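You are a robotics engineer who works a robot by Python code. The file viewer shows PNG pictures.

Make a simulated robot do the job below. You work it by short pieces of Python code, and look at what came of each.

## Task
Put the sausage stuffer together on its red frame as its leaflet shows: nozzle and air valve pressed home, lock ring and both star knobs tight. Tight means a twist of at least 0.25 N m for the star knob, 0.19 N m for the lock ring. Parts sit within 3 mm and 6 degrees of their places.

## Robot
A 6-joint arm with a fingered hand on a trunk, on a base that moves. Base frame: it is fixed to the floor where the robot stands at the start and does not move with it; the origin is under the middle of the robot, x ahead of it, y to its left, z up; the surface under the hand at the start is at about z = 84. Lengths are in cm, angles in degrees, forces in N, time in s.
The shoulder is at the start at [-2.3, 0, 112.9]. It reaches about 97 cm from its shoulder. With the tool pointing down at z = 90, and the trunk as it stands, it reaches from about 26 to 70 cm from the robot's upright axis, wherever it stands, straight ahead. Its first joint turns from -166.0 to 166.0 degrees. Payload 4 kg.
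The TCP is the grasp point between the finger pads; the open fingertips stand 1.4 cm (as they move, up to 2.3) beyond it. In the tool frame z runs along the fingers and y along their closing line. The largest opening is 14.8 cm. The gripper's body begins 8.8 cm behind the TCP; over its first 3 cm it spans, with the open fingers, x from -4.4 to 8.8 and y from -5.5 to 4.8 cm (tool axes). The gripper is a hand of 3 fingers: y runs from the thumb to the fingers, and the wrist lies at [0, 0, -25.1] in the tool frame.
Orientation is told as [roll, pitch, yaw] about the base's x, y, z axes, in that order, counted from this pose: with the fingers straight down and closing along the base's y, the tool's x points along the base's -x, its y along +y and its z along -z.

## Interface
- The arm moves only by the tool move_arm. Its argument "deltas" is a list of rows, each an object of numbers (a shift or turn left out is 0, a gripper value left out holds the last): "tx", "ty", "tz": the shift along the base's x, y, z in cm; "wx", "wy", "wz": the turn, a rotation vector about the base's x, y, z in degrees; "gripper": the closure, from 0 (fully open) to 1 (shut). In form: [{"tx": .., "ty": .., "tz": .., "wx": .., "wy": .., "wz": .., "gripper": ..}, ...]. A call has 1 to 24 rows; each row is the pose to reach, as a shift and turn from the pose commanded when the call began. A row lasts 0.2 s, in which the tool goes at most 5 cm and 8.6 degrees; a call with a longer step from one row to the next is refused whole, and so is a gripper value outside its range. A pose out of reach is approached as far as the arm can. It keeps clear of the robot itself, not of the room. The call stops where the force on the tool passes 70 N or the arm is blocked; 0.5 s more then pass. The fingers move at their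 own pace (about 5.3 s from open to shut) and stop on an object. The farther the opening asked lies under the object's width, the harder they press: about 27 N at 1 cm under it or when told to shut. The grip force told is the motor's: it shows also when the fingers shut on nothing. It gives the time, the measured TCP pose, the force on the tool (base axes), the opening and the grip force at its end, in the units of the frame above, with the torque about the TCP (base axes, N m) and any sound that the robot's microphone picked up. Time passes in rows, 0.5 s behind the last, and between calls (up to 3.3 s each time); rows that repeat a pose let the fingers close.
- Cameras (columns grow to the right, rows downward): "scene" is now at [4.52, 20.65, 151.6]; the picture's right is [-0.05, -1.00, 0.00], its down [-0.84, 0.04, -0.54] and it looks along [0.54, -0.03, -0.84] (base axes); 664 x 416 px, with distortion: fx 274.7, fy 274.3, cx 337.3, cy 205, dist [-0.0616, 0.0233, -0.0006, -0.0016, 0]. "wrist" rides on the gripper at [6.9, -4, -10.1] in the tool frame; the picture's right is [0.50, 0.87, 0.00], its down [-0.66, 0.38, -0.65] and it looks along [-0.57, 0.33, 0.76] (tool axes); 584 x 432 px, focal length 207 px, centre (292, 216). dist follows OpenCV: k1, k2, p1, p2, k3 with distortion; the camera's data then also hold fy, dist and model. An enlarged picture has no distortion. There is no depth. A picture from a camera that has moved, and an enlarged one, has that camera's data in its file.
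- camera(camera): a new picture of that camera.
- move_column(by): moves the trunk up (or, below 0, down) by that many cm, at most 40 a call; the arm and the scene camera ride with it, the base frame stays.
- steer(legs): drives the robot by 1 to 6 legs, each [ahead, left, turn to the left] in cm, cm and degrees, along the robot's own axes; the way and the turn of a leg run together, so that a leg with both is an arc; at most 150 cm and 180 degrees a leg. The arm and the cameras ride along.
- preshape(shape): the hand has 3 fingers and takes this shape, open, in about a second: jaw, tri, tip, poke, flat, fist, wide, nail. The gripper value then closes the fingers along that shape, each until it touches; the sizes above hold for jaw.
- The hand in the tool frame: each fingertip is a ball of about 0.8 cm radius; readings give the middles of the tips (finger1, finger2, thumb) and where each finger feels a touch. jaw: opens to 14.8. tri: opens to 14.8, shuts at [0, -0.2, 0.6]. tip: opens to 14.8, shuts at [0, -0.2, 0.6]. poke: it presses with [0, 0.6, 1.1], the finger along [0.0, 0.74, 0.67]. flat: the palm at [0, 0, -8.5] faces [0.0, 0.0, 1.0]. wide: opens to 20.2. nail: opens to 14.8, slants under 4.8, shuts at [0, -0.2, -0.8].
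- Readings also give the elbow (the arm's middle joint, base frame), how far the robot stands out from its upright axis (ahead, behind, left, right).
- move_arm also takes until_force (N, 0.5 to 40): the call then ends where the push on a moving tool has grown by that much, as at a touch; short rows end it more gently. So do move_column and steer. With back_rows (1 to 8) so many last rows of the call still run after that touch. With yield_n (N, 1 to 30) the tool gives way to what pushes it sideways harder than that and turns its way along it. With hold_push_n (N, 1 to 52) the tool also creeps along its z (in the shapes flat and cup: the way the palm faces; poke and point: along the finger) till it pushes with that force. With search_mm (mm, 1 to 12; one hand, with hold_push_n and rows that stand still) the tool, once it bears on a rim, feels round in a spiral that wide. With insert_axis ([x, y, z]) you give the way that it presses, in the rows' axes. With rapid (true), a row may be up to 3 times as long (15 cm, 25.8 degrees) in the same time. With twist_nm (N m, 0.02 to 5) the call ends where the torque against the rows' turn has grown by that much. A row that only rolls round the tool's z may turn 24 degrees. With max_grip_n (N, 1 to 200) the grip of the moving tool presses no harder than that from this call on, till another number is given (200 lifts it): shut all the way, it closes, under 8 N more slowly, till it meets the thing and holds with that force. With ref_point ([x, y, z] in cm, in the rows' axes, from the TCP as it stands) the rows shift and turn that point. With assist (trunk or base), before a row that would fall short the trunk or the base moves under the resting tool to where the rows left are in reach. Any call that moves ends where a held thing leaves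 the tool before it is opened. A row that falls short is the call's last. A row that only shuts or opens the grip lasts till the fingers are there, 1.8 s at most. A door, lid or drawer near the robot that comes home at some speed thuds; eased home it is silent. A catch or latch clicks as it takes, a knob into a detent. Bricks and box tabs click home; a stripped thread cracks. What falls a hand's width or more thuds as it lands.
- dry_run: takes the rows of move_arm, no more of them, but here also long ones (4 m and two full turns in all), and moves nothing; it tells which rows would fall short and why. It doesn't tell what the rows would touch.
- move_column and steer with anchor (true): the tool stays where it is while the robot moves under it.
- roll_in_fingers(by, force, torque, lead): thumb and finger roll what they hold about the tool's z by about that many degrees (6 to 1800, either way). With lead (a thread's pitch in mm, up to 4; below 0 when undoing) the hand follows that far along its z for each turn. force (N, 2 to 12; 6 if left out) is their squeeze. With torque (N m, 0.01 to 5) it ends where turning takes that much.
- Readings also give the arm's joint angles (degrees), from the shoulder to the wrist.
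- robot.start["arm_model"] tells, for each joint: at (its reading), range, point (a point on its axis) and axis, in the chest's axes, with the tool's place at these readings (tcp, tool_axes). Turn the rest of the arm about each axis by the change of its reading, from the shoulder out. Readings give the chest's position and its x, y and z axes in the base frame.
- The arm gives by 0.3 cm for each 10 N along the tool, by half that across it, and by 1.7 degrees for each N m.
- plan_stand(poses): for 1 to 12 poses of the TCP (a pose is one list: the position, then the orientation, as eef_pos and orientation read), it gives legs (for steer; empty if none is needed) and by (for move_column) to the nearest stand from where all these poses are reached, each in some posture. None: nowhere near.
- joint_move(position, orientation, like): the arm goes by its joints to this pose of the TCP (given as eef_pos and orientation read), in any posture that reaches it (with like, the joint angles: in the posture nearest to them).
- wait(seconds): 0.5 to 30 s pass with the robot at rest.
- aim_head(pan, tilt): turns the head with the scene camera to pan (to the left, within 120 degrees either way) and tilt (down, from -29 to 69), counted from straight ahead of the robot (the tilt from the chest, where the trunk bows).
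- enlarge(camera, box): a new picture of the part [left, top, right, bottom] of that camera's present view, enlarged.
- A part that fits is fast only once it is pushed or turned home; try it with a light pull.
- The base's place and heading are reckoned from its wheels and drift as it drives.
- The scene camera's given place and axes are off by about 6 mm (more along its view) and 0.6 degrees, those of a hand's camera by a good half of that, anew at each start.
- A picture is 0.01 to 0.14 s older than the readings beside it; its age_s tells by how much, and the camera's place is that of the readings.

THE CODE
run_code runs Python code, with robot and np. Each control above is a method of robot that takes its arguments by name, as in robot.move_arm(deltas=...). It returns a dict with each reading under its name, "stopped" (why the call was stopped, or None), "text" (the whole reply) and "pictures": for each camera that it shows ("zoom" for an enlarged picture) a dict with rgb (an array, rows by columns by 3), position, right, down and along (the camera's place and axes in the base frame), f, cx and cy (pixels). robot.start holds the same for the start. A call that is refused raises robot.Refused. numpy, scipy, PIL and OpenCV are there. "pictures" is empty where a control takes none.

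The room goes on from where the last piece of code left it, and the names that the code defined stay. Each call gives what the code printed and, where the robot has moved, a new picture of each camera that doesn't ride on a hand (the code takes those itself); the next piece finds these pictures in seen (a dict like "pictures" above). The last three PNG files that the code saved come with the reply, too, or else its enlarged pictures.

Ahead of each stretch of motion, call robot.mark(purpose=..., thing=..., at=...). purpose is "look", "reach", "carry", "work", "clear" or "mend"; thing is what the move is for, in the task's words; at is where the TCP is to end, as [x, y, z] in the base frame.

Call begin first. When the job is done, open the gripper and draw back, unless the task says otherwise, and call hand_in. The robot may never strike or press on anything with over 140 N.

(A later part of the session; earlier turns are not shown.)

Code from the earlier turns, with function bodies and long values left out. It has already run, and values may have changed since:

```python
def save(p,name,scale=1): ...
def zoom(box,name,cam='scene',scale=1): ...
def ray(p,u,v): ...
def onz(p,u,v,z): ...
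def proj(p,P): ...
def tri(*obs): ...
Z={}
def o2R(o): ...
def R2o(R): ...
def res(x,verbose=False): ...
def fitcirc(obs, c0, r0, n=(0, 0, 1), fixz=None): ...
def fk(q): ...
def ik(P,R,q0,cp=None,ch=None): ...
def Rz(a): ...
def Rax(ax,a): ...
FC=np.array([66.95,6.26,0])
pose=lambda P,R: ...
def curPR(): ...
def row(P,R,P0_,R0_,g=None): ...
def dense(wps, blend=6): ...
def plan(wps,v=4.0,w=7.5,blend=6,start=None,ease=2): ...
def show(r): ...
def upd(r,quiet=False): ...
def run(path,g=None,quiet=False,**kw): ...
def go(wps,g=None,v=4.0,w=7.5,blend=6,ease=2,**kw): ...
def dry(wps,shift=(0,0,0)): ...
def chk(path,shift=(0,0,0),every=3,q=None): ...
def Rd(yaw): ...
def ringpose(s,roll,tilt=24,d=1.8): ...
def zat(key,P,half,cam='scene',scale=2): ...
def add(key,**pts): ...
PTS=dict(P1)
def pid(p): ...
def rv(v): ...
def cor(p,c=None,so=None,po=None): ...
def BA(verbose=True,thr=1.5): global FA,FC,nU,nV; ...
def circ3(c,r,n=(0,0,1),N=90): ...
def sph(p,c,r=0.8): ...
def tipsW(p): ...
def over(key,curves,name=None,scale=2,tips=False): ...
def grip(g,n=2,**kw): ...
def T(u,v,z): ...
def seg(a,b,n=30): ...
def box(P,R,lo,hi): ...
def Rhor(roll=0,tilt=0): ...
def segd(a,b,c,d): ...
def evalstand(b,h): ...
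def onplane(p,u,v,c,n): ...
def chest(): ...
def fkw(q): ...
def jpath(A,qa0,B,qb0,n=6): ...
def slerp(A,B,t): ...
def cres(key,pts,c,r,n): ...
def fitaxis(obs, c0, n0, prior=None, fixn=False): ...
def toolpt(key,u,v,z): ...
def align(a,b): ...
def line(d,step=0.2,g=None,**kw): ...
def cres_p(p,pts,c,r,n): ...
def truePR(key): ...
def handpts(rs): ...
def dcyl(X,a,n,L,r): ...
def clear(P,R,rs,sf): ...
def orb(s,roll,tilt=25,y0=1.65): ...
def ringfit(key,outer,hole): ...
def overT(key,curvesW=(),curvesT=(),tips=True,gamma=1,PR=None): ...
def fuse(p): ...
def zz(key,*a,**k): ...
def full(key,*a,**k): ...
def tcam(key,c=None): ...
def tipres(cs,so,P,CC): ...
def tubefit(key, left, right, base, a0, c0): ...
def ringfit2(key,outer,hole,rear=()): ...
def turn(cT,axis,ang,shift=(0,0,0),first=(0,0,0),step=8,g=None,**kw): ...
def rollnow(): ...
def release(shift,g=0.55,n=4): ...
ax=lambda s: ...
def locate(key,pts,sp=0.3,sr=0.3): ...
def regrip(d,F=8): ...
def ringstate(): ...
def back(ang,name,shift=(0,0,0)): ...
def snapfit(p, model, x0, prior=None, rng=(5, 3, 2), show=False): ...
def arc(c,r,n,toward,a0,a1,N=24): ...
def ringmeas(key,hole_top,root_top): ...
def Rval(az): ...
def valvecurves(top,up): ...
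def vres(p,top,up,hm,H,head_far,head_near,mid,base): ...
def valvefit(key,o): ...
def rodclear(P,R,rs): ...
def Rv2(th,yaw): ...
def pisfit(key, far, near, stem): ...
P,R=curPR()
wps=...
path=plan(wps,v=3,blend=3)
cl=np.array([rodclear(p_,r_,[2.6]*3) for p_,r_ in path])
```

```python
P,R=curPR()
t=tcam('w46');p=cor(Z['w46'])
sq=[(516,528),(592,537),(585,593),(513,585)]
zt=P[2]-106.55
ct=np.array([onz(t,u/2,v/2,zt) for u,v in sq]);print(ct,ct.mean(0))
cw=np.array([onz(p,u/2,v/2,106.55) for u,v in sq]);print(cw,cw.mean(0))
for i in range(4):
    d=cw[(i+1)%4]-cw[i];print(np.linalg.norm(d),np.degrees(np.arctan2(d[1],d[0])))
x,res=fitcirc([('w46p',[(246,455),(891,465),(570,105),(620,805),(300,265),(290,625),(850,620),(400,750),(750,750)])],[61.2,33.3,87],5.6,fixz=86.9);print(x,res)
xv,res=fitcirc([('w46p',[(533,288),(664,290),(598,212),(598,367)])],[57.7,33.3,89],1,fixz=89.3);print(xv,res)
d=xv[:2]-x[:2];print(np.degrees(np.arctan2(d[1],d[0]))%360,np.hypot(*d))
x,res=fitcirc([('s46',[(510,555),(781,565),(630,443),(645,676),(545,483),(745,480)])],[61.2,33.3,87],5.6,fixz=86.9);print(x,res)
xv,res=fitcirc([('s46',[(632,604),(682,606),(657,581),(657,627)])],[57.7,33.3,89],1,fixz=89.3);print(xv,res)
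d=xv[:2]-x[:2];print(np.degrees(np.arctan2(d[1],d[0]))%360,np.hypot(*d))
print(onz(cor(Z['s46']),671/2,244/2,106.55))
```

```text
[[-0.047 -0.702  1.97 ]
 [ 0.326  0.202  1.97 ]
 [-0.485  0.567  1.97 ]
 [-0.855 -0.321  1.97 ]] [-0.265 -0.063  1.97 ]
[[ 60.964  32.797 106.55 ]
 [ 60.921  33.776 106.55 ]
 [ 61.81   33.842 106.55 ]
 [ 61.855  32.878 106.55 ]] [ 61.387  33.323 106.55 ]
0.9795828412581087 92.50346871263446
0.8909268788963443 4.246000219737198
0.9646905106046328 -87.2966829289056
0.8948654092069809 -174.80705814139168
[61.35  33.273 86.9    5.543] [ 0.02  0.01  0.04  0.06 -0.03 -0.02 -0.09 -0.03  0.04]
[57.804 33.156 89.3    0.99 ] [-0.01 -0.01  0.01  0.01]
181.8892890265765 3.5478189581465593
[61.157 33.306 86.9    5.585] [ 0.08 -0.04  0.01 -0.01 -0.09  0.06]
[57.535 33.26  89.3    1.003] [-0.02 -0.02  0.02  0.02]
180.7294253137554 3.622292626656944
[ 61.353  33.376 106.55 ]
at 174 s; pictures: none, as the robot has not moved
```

```python
P,R=curPR()
r=go([(P+[0.05,-0.2,-2.0],R),(P+[0.05,-0.2,-5.5],R)],g=0.8,v=1.6,blend=1)
r=grip(1.0,2,max_grip_n=27)
zz('w47',[190,70,390,250],'wrist')
```

```text
t: 175.6 | eef_pos: [61.15, 33.34, 103.15] | orientation: [-0.2, 0.1, -20.0] | contact_force: [-0.5, -0.7, 0.6] | ft_torque: [0.01, 0.01, 0.04] | grip_width: 3.04 | finger_force: 0.0 | fingertips: [[2.0, 1.15, 0.54], [-1.98, 1.14, 0.49], [-0.05, -2.36, 0.56]] | joint angles: [-19.0, 14.4, 0.0, 106.4, -3.1, 52.3, -48.8] | joints allow a turn about the tool's z of: [220.0, -120.0]
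t: 177.9 | eef_pos: [61.15, 33.34, 103.12] | orientation: [-0.2, 0.1, -20.0] | contact_force: [0.3, 0.4, 0.8] | mean force: [-0.28, -0.08, 0.26] | ft_torque: [-0.01, 0.0, 0.03] | grip_width: 0.86 | finger_force: 26.9 | fingertips: [[0.98, 0.64, 0.63], [-1.08, 0.55, 0.47], [0.0, -1.08, 0.45]] | touch: [[0.5, 0.44, 0.58], [-0.59, 0.26, 0.54], [0.02, -0.56, 0.55]] | joint angles: [-19.0, 14.4, 0.0, 106.5, -3.1, 52.3, -48.8] | joints allow a turn about the tool's z of: [220.0, -120.0]
at 178 s; pictures: scene, w47.png
```

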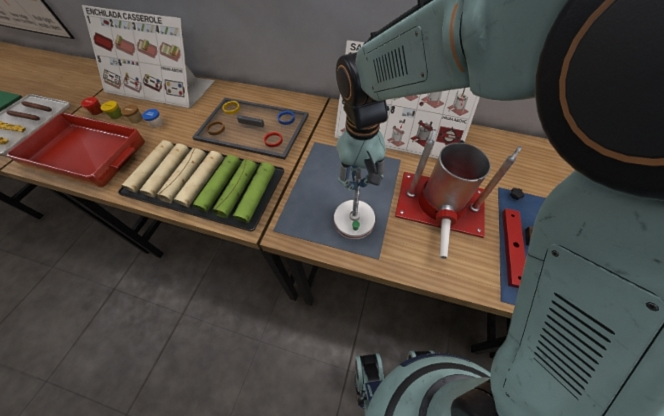

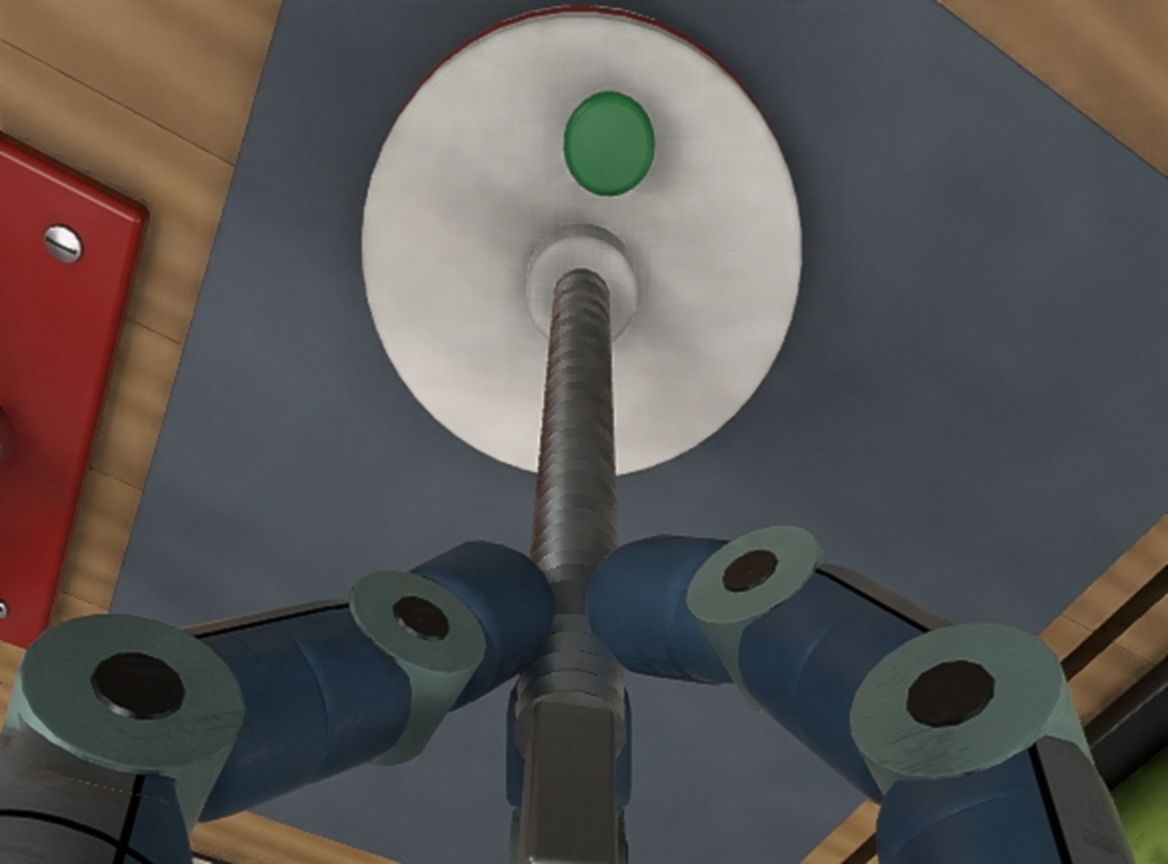

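```python
P,R=curPR();PP0=P.copy();RP0=R.copy()
R1=Rz(69.5)@R
robot.mark(purpose='carry',thing='piston',at=[66.55,7.15,107.2])
Pe=np.array([66.45,7.15,123.2])
wps=[(P+[0,0,5],R),(np.array([60.6,26,123.8]),slerp(R,R1,.35)),(np.array([60.0,12.5,124.3]),slerp(R,R1,.72)),(Pe,R1)]
path=plan(wps,v=2.6,w=6,blend=5,ease=3)
for p_,r_ in path: print(np.round(p_,1),round(R2o(r_)[2]),'post',round(np.hypot(*(p_-PTS['studL'])[:2])-6.5,1),'cyl',round(np.hypot(*(p_-FC)[:2])-11.7,1),round(p_[2]-19.05-102.7,1))
```

```text
[ 61.2  33.3 103.8] -20 post 12.8 cyl 15.0 -17.9
[ 61.2  33.3 105.2] -20 post 12.8 cyl 15.0 -16.5
[ 61.1  33.1 107.4] -20 post 12.6 cyl 14.8 -14.4
[ 61.1  32.4 109.7] -18 post 12.0 cyl 14.1 -12.0
[ 61.   31.5 112. ] -14 post 11.2 cyl 13.2 -9.7
[ 60.9  30.5 114.3] -10 post 10.4 cyl 12.2 -7.5
[ 60.9  29.4 116.5] -7 post 9.5 cyl 11.2 -5.2
[ 60.8  28.4 118.8] -3 post 8.7 cyl 10.2 -3.0
[ 60.7  27.1 120.9] 0 post 7.7 cyl 9.1 -0.8
[ 60.6  25.4 122.7] 4 post 6.5 cyl 7.4 0.9
[ 60.5  23.1 123.7] 10 post 5.0 cyl 5.4 1.9
[ 60.4  20.7 124. ] 14 post 3.8 cyl 3.1 2.2
[ 60.3  18.2 124.1] 19 post 3.0 cyl 1.0 2.3
[ 60.3  15.7 124.2] 24 post 2.7 cyl -1.1 2.4
[ 60.8  13.3 124.1] 29 post 2.6 cyl -3.3 2.4
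[ 61.9  11.2 124. ] 35 post 2.4 cyl -5.5 2.2
[ 63.6   9.5 123.7] 41 post 2.2 cyl -7.9 1.9
[ 65.    8.3 123.4] 45 post 2.3 cyl -9.8 1.7
[ 66.    7.5 123.3] 48 post 2.6 cyl -11.0 1.5
[ 66.4   7.2 123.2] 50 post 2.8 cyl -11.6 1.5
at 178 s; pictures: none, as the robot has not moved
```

```python
r=run(path)
full('w48f','wrist');zz('w48',[215,50,365,185],'wrist');zat('s48',T(0,0,104),9)
```

```text
t: 182.7 | eef_pos: [66.39, 7.11, 123.19] | orientation: [0.1, -0.1, 49.2] | contact_force: [-0.2, -1.0, -5.0] | ft_torque: [-0.01, -0.01, 0.0] | grip_width: 0.87 | finger_force: 27.1 | fingertips: [[1.06, 0.56, 0.43], [-1.08, 0.55, 0.47], [0.0, -1.08, 0.45]] | touch: [[0.66, 0.41, 0.47], [-0.59, 0.34, 0.48], [0.02, -0.57, 0.55]] | joint angles: [14.8, 12.4, 0.0, 74.6, 2.0, 85.9, -153.4] | joints allow a turn about the tool's z of: [320.0, -10.0]
at 183 s; pictures: scene, w48f.png, w48.png, s48.png
```

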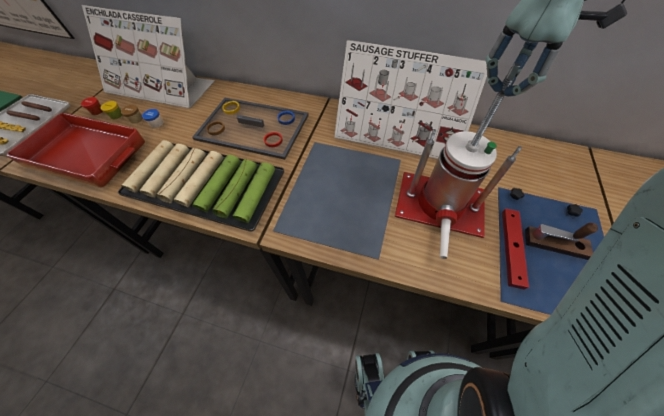

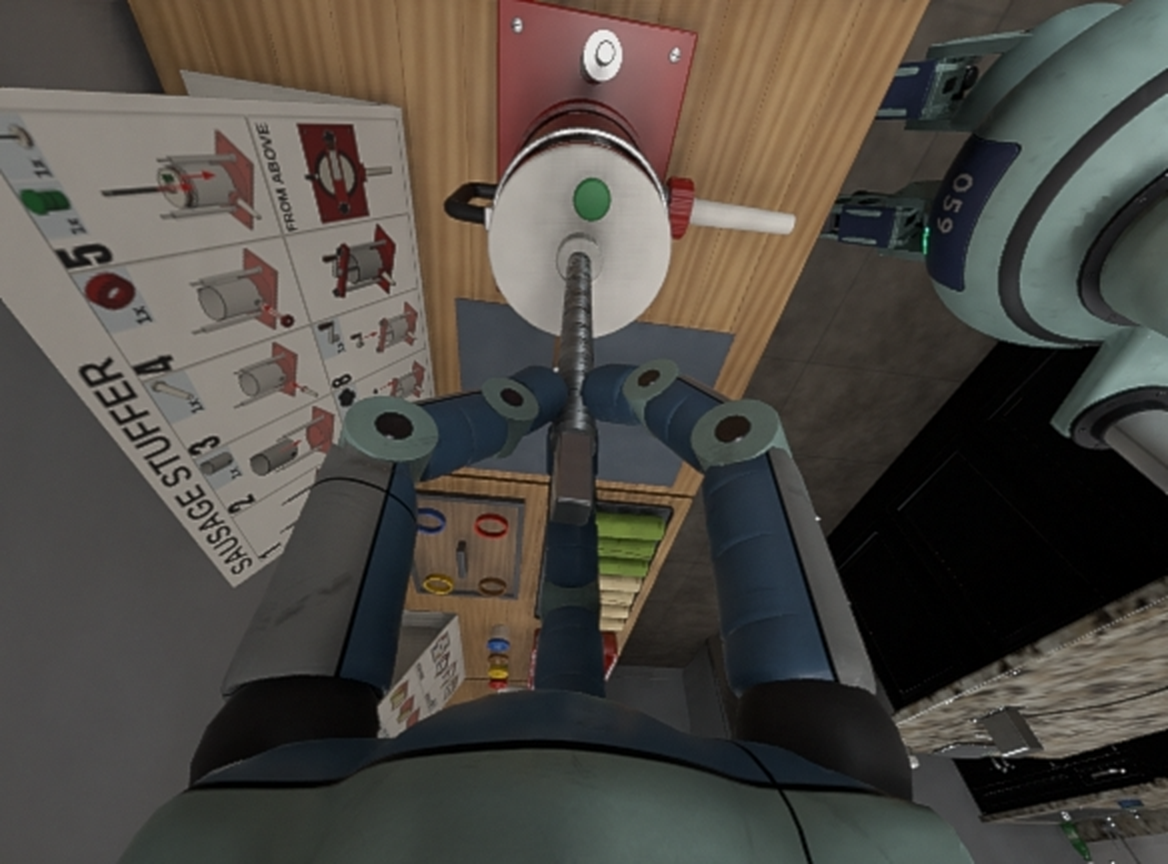

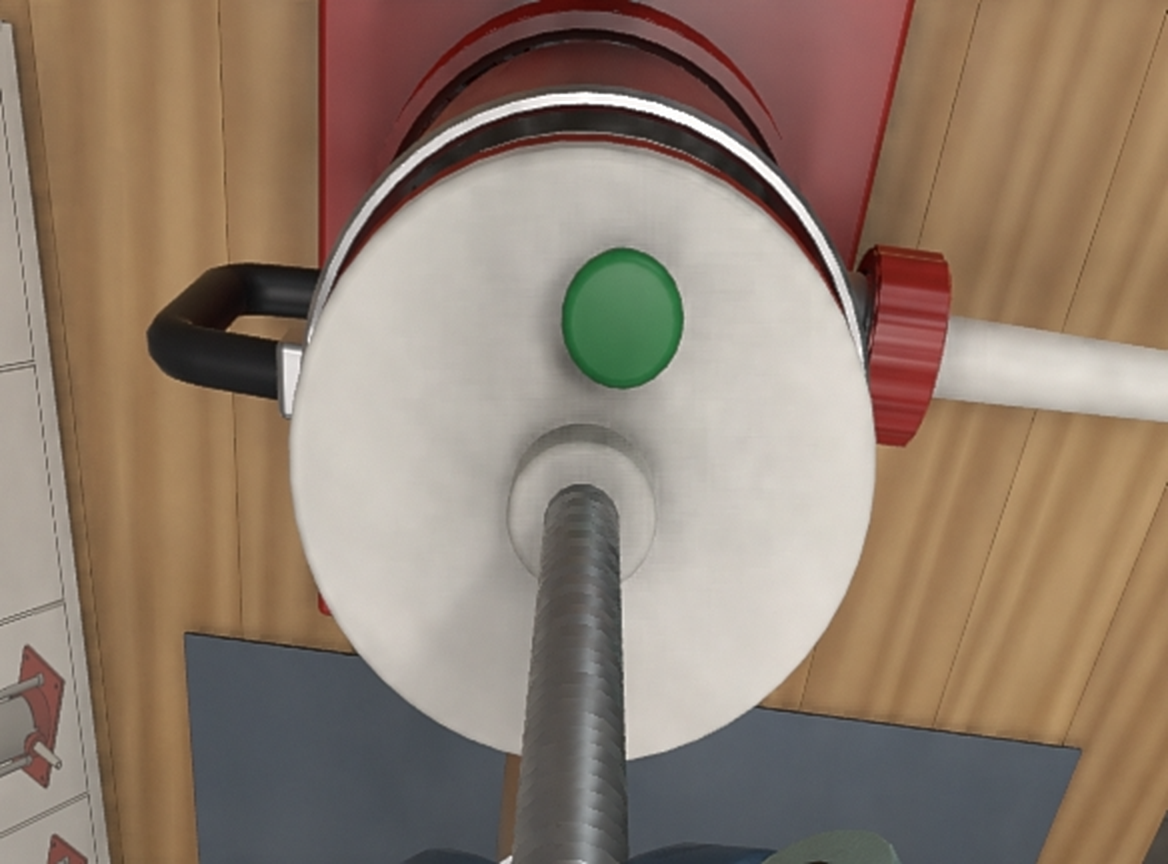

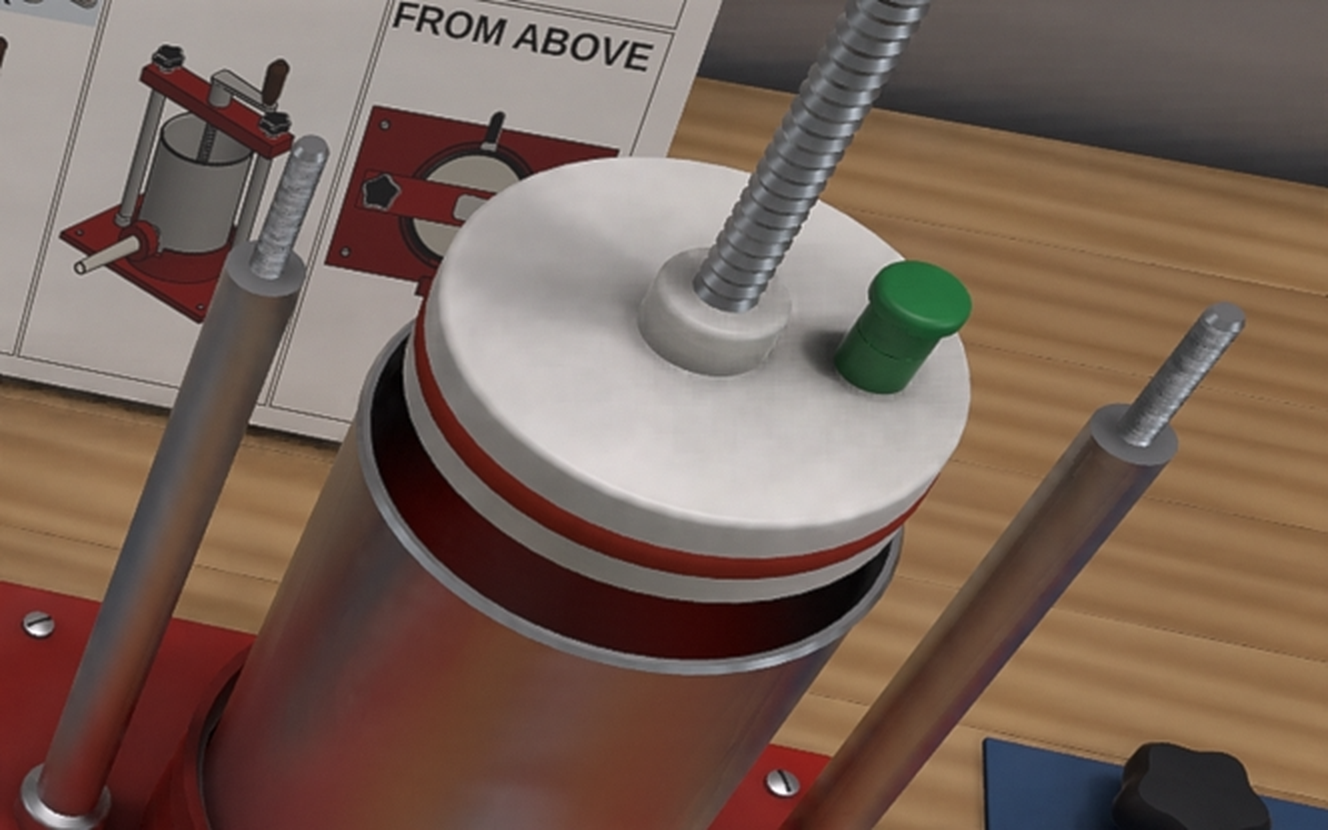

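```python
rimS=[(372,400),(375,450),(410,525),(490,600),(600,645),(720,660),(820,635),(880,575)]
botS=[(405,380),(420,435),(480,510),(560,563),(640,591),(720,602),(800,593),(870,562)]
topS=[(650,157),(560,167),(480,210),(970,385),(955,452),(740,172),(860,225)]
rimW=[(590,105),(500,121),(420,170),(360,237),(680,124),(760,178),(820,255)]
botW=[(590,132),(500,146),(430,184),(680,152),(760,204)]
topW=[(290,450),(876,460),(330,612),(420,715),(500,751),(700,737),(800,660),(850,580)]
for nm,o,z in [('rimS',[('s48',rimS)],102.7),('botS',[('s48',botS)],104.2),('topS',[('s48',topS)],106.9),('rimW',[('w48',rimW)],102.7),('botW',[('w48',botW)],104.2),('topW',[('w48',topW)],106.9)]:
    print(nm,*fitcirc(o,[66.5,7.1,z],5.7,fixz=z))
print(fitcirc([('s48',rimS),('w48',rimW)],[66.5,7.1,102.7],5.7))
print(fitcirc([('s48',botS),('w48',botW)],[66.5,7.1,104.2],5.7))
print(fitcirc([('s48',topS),('w48',topW)],[66.5,7.1,107],5.7))
xv,_=fitcirc([('w48',[(561,317),(684,318),(622,247),(622,389)])],[65.5,3.8,109.4],1,fixz=109.4);print(xv)
zat('s48b',PTS['barM'],9.5);zat('s48k',(PTS['knob1']+PTS['knob2'])/2,7.5);zat('s48c',[52.5,-19.5,90],7)
```

```text
rimS [ 66.629   7.06  102.7     5.87 ] [ 0.03 -0.02 -0.02  0.03 -0.05  0.02  0.05 -0.04]
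botS [ 66.848   6.902 104.2     5.682] [-0.    0.01 -0.01  0.01 -0.    0.01 -0.01  0.  ]
topS [ 66.436   7.219 106.9     5.575] [ 0.03  0.01 -0.02 -0.02  0.02 -0.02 -0.01]
rimW [ 66.275   7.328 102.7     5.733] [ 0.02 -0.   -0.03  0.02  0.01 -0.02  0.01]
botW [ 66.297   7.301 104.2     5.456] [ 0.  0. -0. -0.  0.]
topW [ 66.361   7.413 106.9     5.575] [-0.03  0.04 -0.01  0.06  0.   -0.03 -0.04 -0.  ]
(array([ 66.259,   7.351, 103.079,   5.777]), array([ 0.05, -0.01, -0.03,  0.02, -0.05,  0.03,  0.08,  0.02,  0.02,  0.01, -0.04, -0.01,  0.01, -0.05, -0.05]))
(array([ 66.266,   7.351, 104.784,   5.55 ]), array([ 0.01,  0.01, -0.03, -0.01, -0.01,  0.01,  0.02,  0.05,  0.01,  0.01, -0.01, -0.02, -0.05]))
(array([ 66.332,   7.329, 107.019,   5.568]), array([ 0.02, -0.01, -0.06,  0.  ,  0.04, -0.02,  0.  , -0.04,  0.01,  0.  ,  0.09,  0.03, -0.  , -0.03, -0.02]))
[ 65.006   4.    109.4     0.999]
at 183 s; pictures: s48b.png, s48k.png, s48c.png
```

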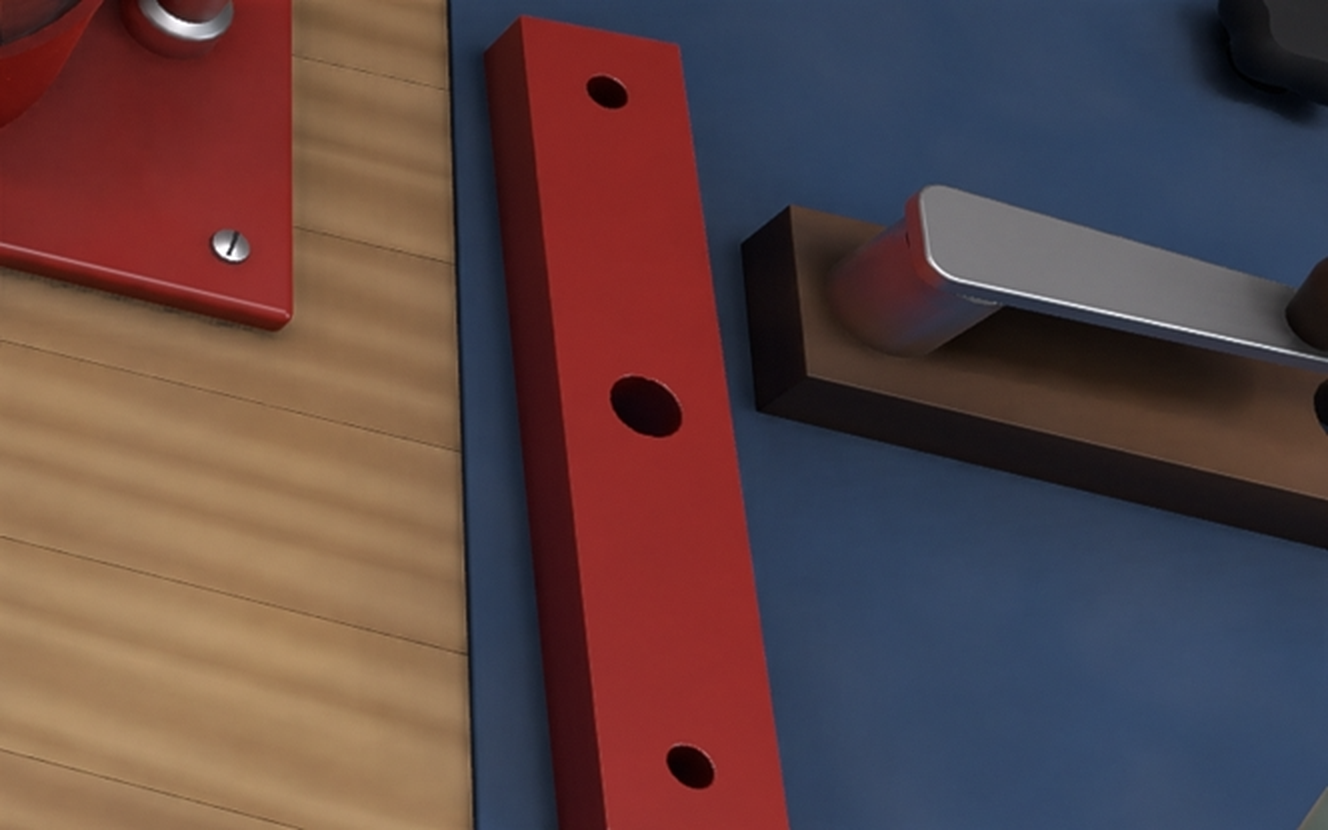

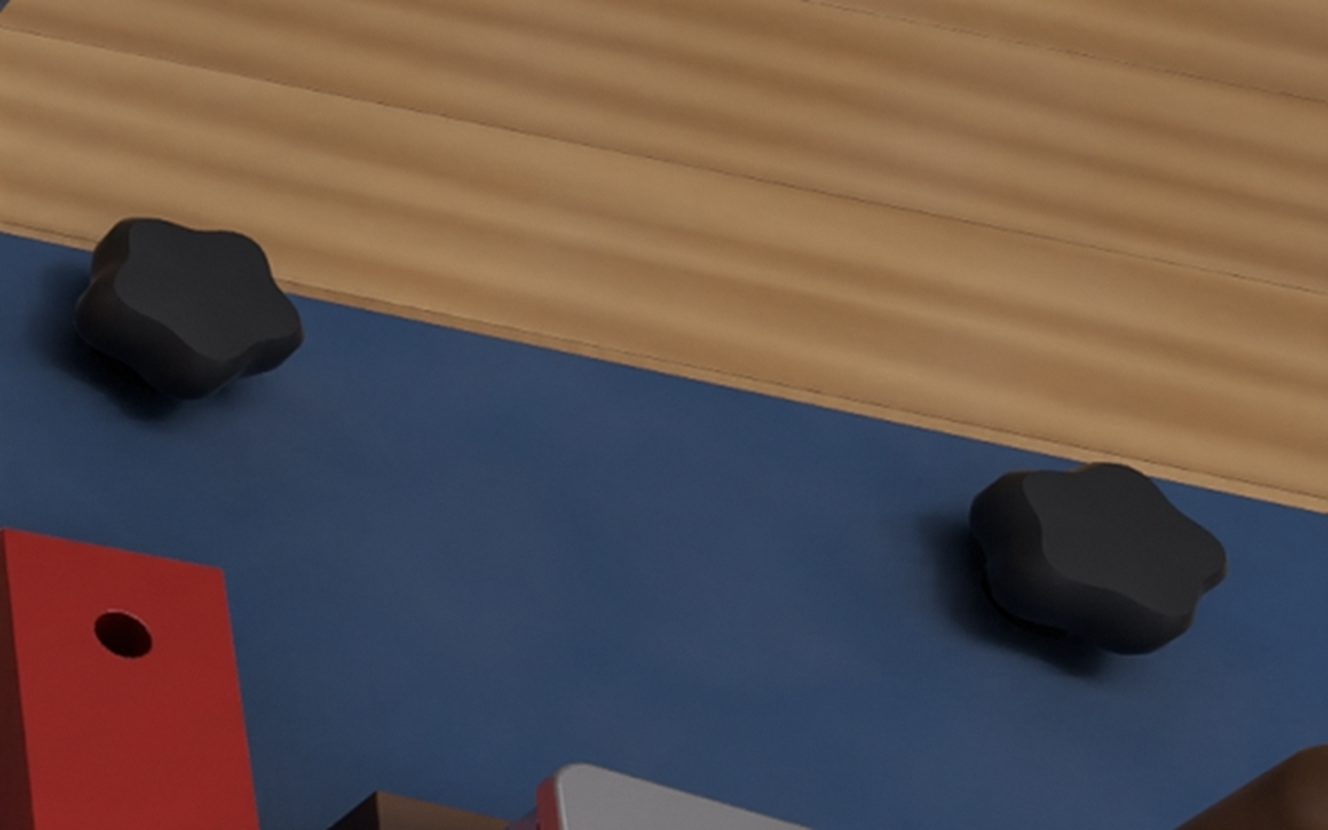

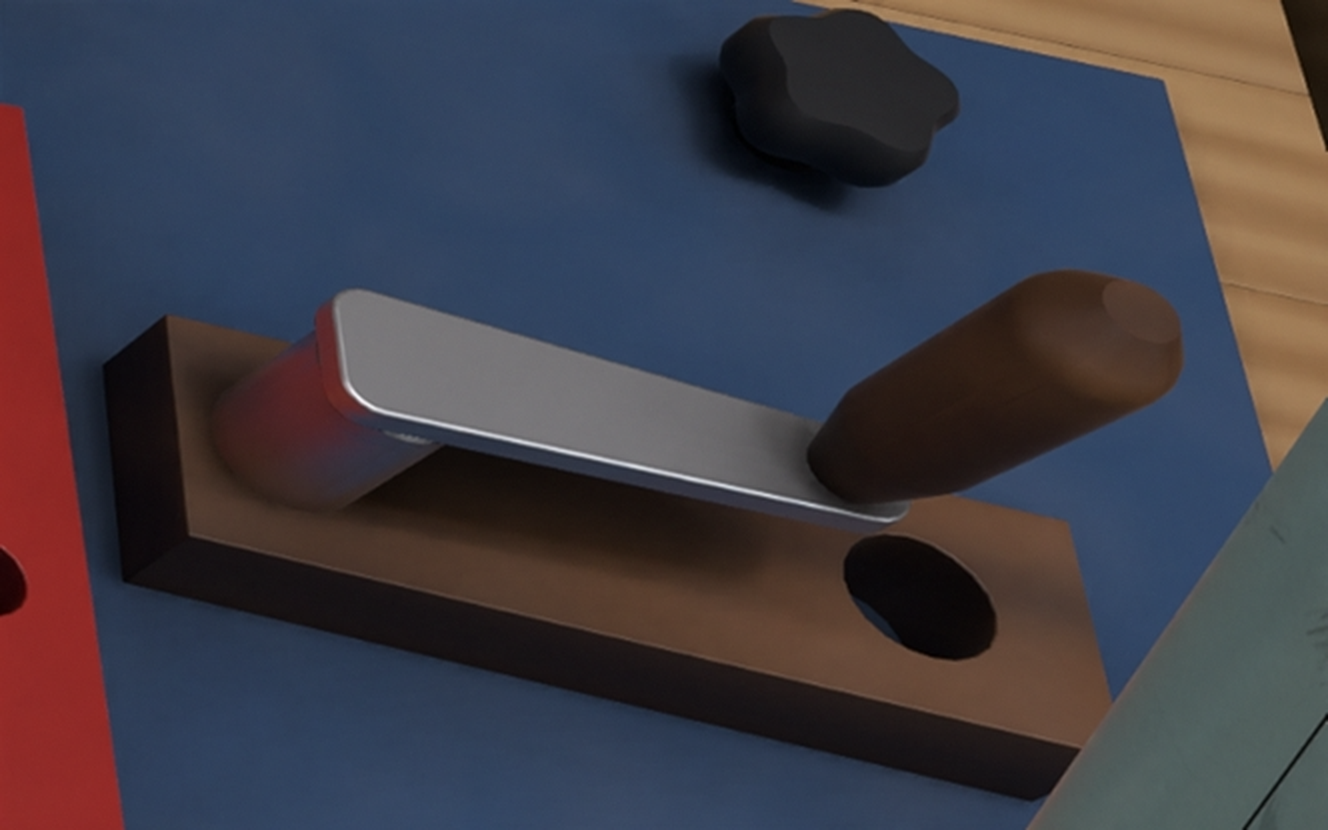

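```python
ang=lambda d:np.degrees(np.arctan2(d[1],d[0]))%360
p=cor(Z['w48f']);a=onz(p,517/2,25/2,85);b=onz(p,675/2,55/2,85);s=onz(p,604/2,50/2,109.85);print(a,b,ang(a-b)-90,s,ang(s-[66.3,7.35,0]))
p=cor(Z['w48']);a=onz(p,319/2,10/2,84.8);b=onz(p,319/2,600/2,84.8);print(ang(a-b));a=onz(p,913/2,5/2,84.8);b=onz(p,860/2,255/2,84.8);print(ang(a-b))
p=cor(Z['s48']);a=onz(p,311/2,147/2,109.85);b=onz(p,1226/2,314/2,109.85);print(a,b,ang(b-a))
xv,_=fitcirc([('w48',[(561,317),(684,318),(622,247),(622,389)]),('s48',[(868,290),(972,305)])],[65.5,3.8,109.4],1);print(xv,ang(xv[:2]-[66.34,7.33]))
xs,_=fitcirc([('s48',[(835,357),(850,384),(880,393),(900,388)])],[65.5,3.8,107],1,fixz=107.1);print(xs)
xh,_=fitcirc([('s48',[(639,320),(660,358),(715,377),(760,362),(776,340)])],[66.3,7.3,107],1.4,fixz=107.1);print(xh,ang(xs[:2]-xh[:2]))
zz('w48q',[260,205,315,270],'wrist')
```

```text
[69.451 -5.036 85.   ] [56.575 -0.774 85.   ] 251.6850705489215 [ 63.566  -1.473 109.85 ] 252.78168905143775
251.7217614158003
252.93634374620302
[ 69.483  15.94  109.85 ] [ 63.728  -1.528 109.85 ] 251.7666142888138
[ 65.011   4.033 109.245   1.016] 248.04143230714325
[ 65.133   4.039 107.1     0.742]
[ 66.428   7.225 107.1     1.424] 247.86898359472298
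at 183 s; pictures: w48q.png
```

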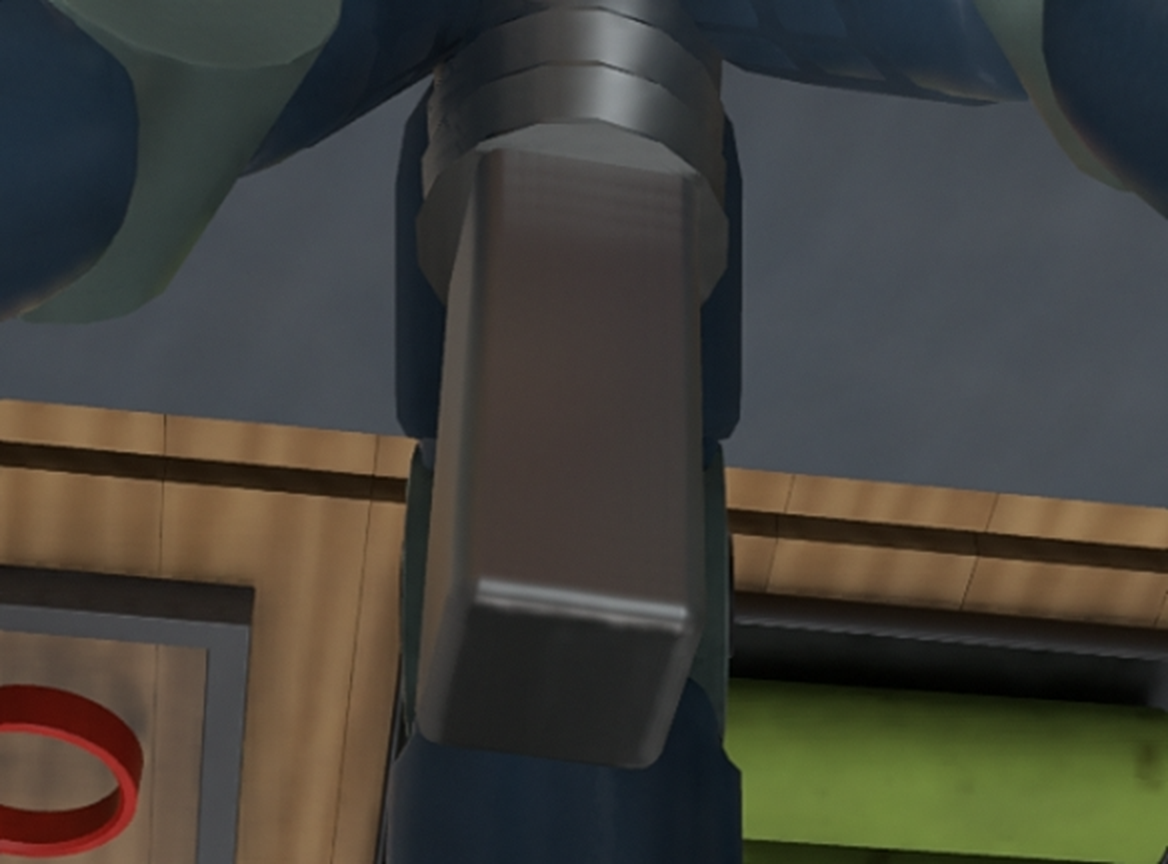

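```python
p=cor(Z['w48q']);P,R=curPR();a=onz(p,478/2,582/2,P[2]+3.4);b=onz(p,687/2,611/2,P[2]+3.4);print('square',ang(a-b)-90)
rows=[]
zs=np.r_[0.3,0.7,1.1,1.5,1.9,2.3,2.7,np.linspace(3.4,15.2,12),15.5,15.8,16.1,16.4,16.7]
for i,z in enumerate(zs):
    rows.append(row(P+[0,0,-z],Rz(3.6*min(1,(i+1)/3))@R,P,R))
r=upd(robot.move_arm(deltas=rows,until_force=4.0));print(r['stopped'])
zz('w49',[190,70,390,250],'wrist');zat('s49',T(0,0,104),9)
```

```text
square 247.50719975684706
t: 190.5 | eef_pos: [66.42, 7.08, 107.11] | orientation: [0.2, 0.1, 52.8] | contact_force: [0.4, 0.4, -5.3] | ft_torque: [-0.03, 0.01, 0.0] | grip_width: 0.84 | finger_force: 27.2 | fingertips: [[1.06, 0.56, 0.43], [-1.08, 0.55, 0.47], [0.0, -1.08, 0.45]] | touch: [[0.55, 0.33, 0.54], [-0.56, 0.29, 0.47], [0.09, -0.64, 0.47]] | joint angles: [14.2, 17.0, 0.0, 94.4, 2.2, 61.5, -157.4] | joints allow a turn about the tool's z of: [330.0, -10.0] | stopped in row 23: the force on the tool changed by as much as was asked; the commanded pose now lies on the row's line, as far along as the tool got
stopped in row 23: the force on the tool changed by as much as was asked; the commanded pose now lies on the row's line, as far along as the tool got
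at 191 s; pictures: scene, w49.png, s49.png
```

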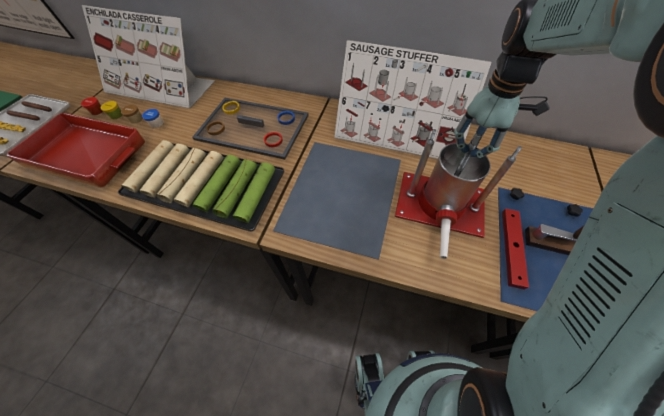

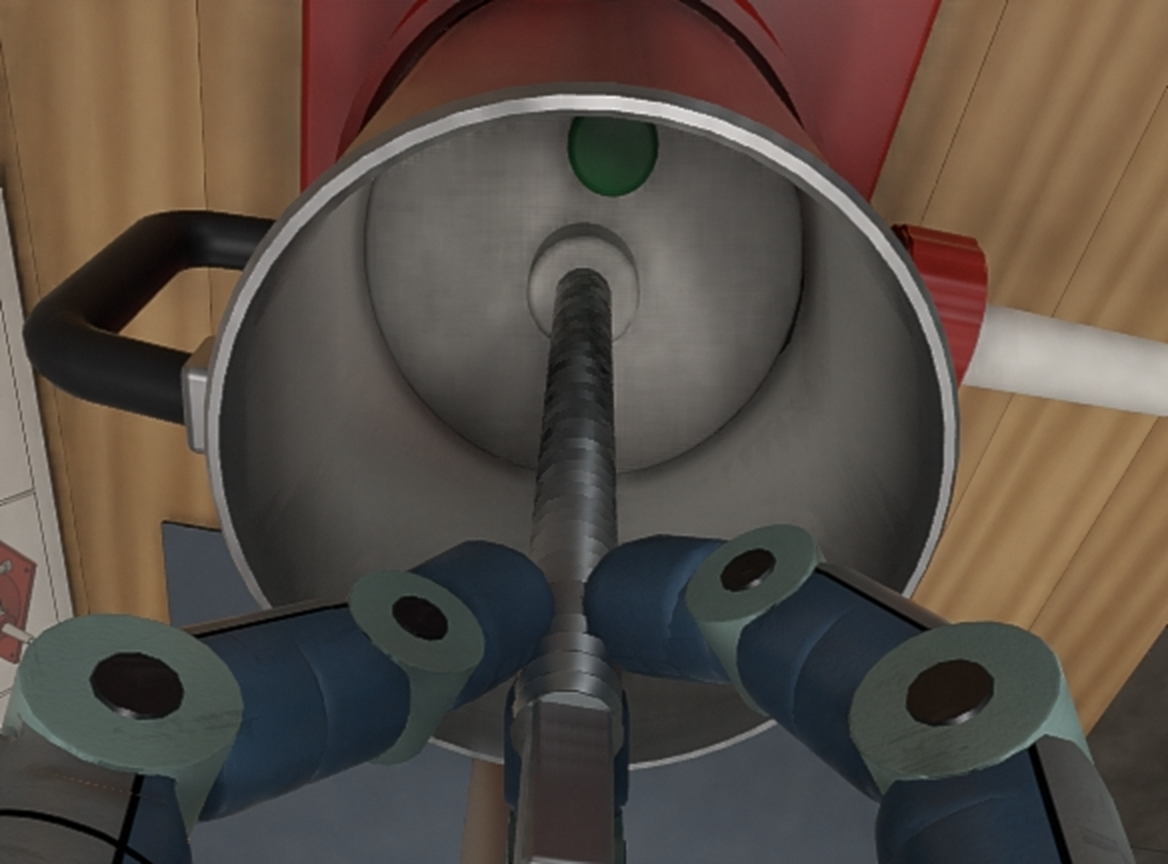

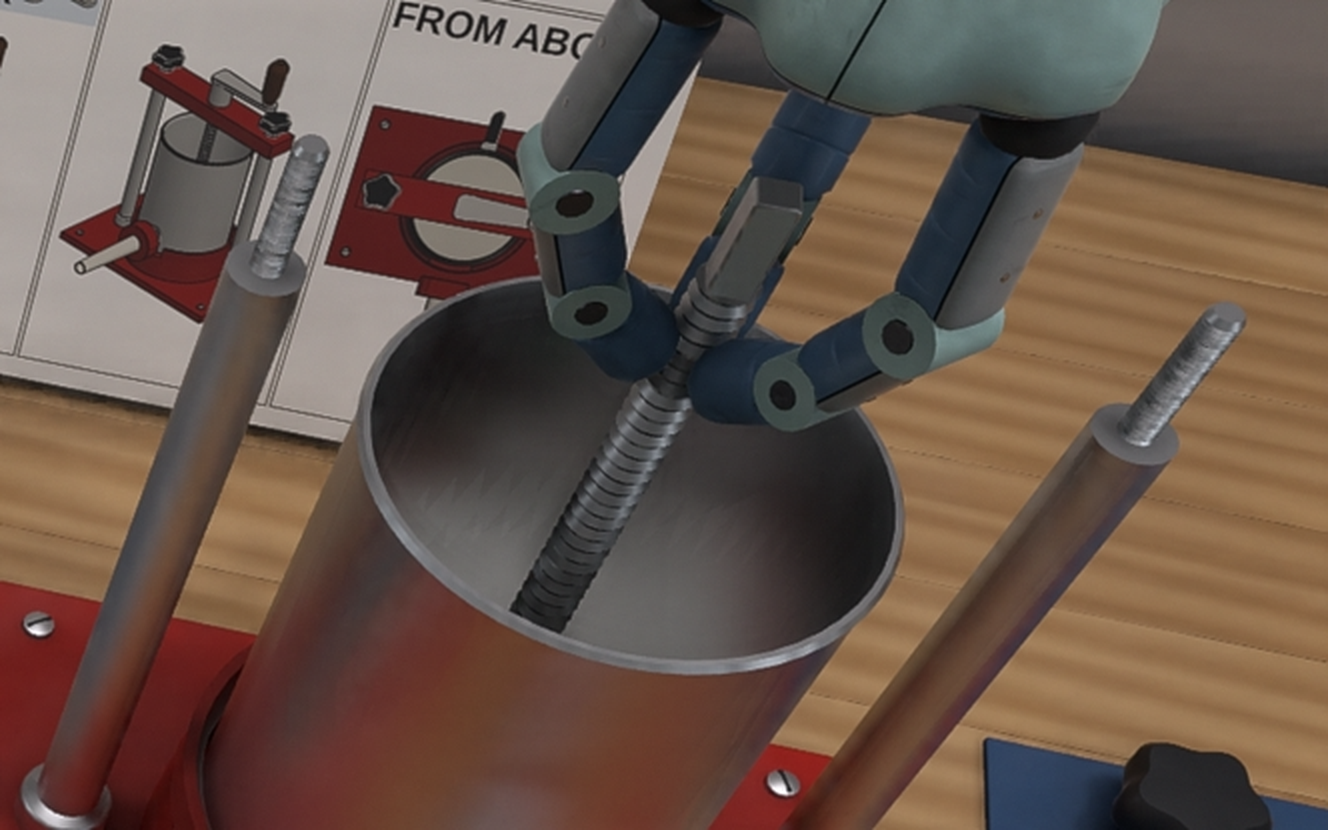

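```python
full('w49f','wrist');zz('w49r',[255,0,375,100],'wrist')
p=cor(Z['s49']);a=onz(p,311/2,146/2,109.85);b=onz(p,1226/2,314/2,109.85);print(a,b,(a+b)/2)
for z in (110.4,110.55,110.7): print(z,onz(p,780/2,194/2,z))
```

```text
[ 69.505  15.935 109.85 ] [ 63.722  -1.519 109.85 ] [ 66.613   7.208 109.85 ]
110.4 [ 67.015   6.835 110.4  ]
110.55 [ 66.858   6.951 110.55 ]
110.7 [ 66.7     7.067 110.7  ]
at 191 s; pictures: w49f.png, w49r.png
```

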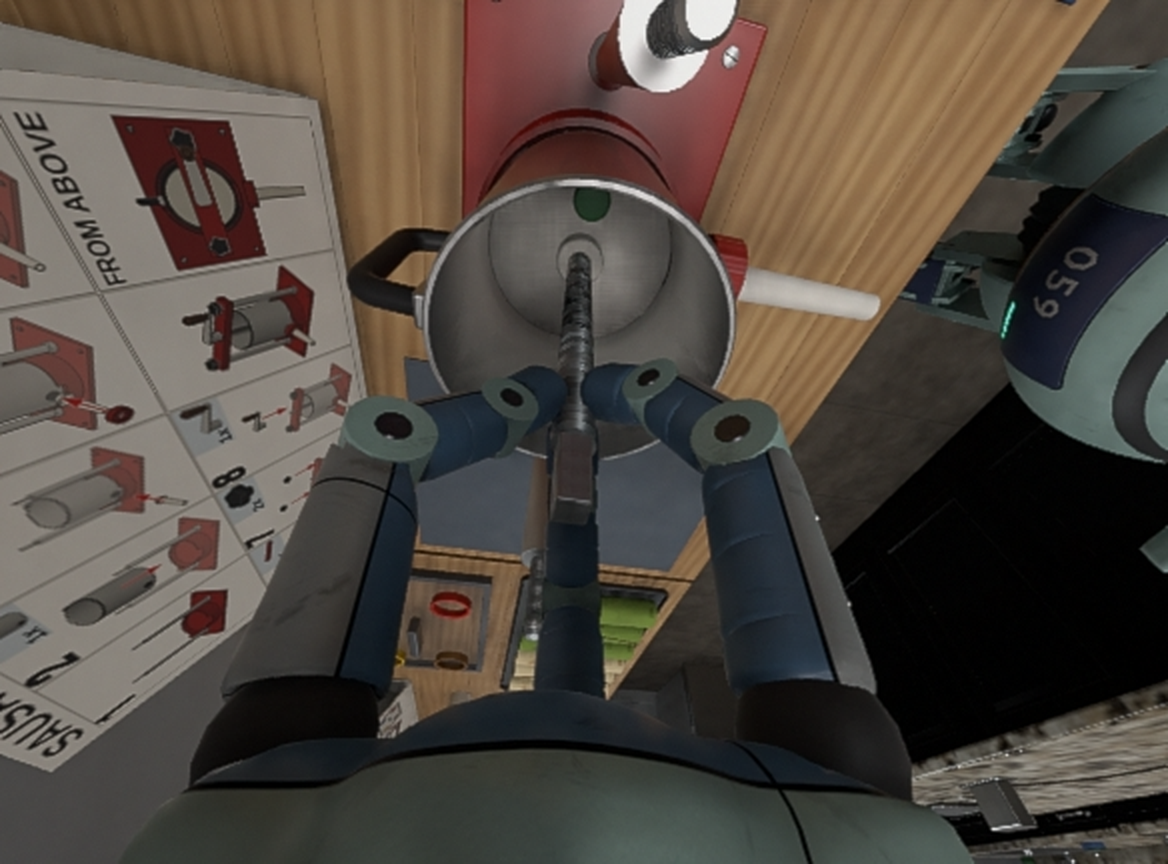

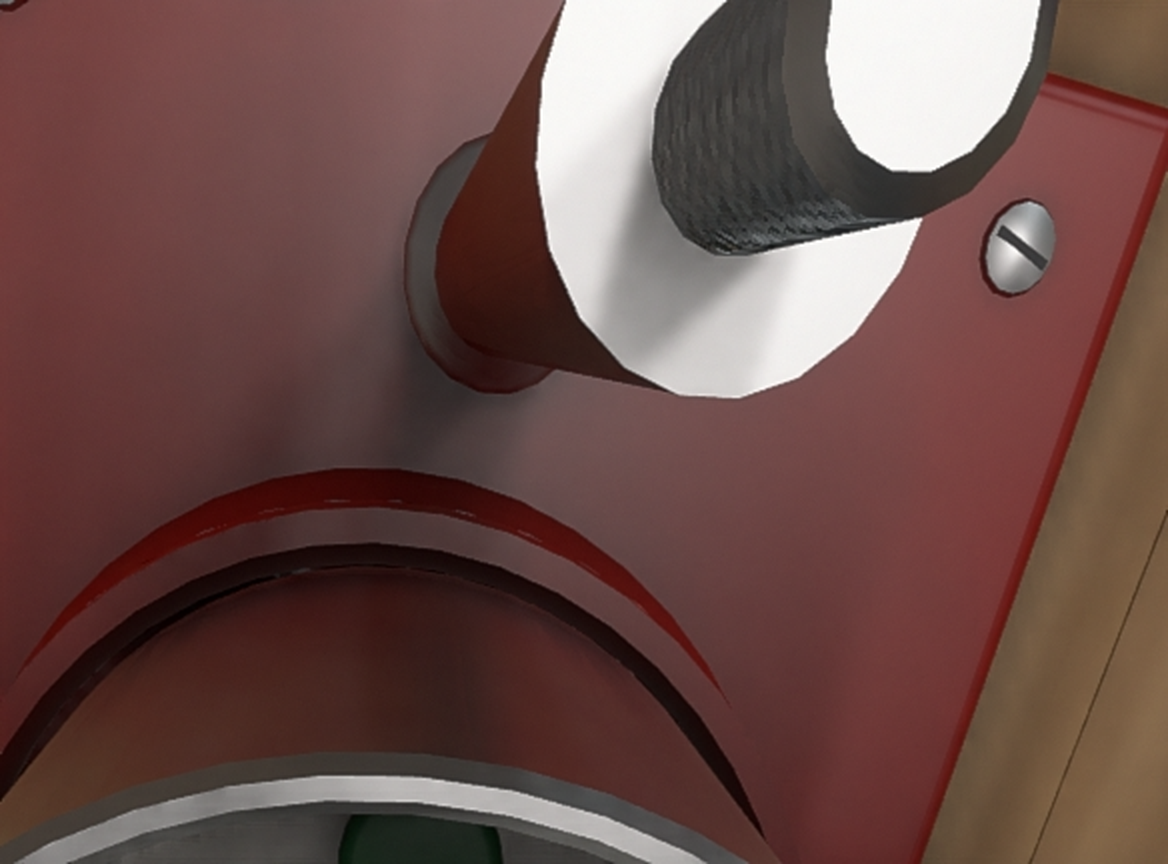

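```python
zz('w49l',[235,235,335,330],'wrist');zat('s49t',T(0,0,109.5),6.5)
```

```text
at 191 s; pictures: w49l.png, s49t.png
```

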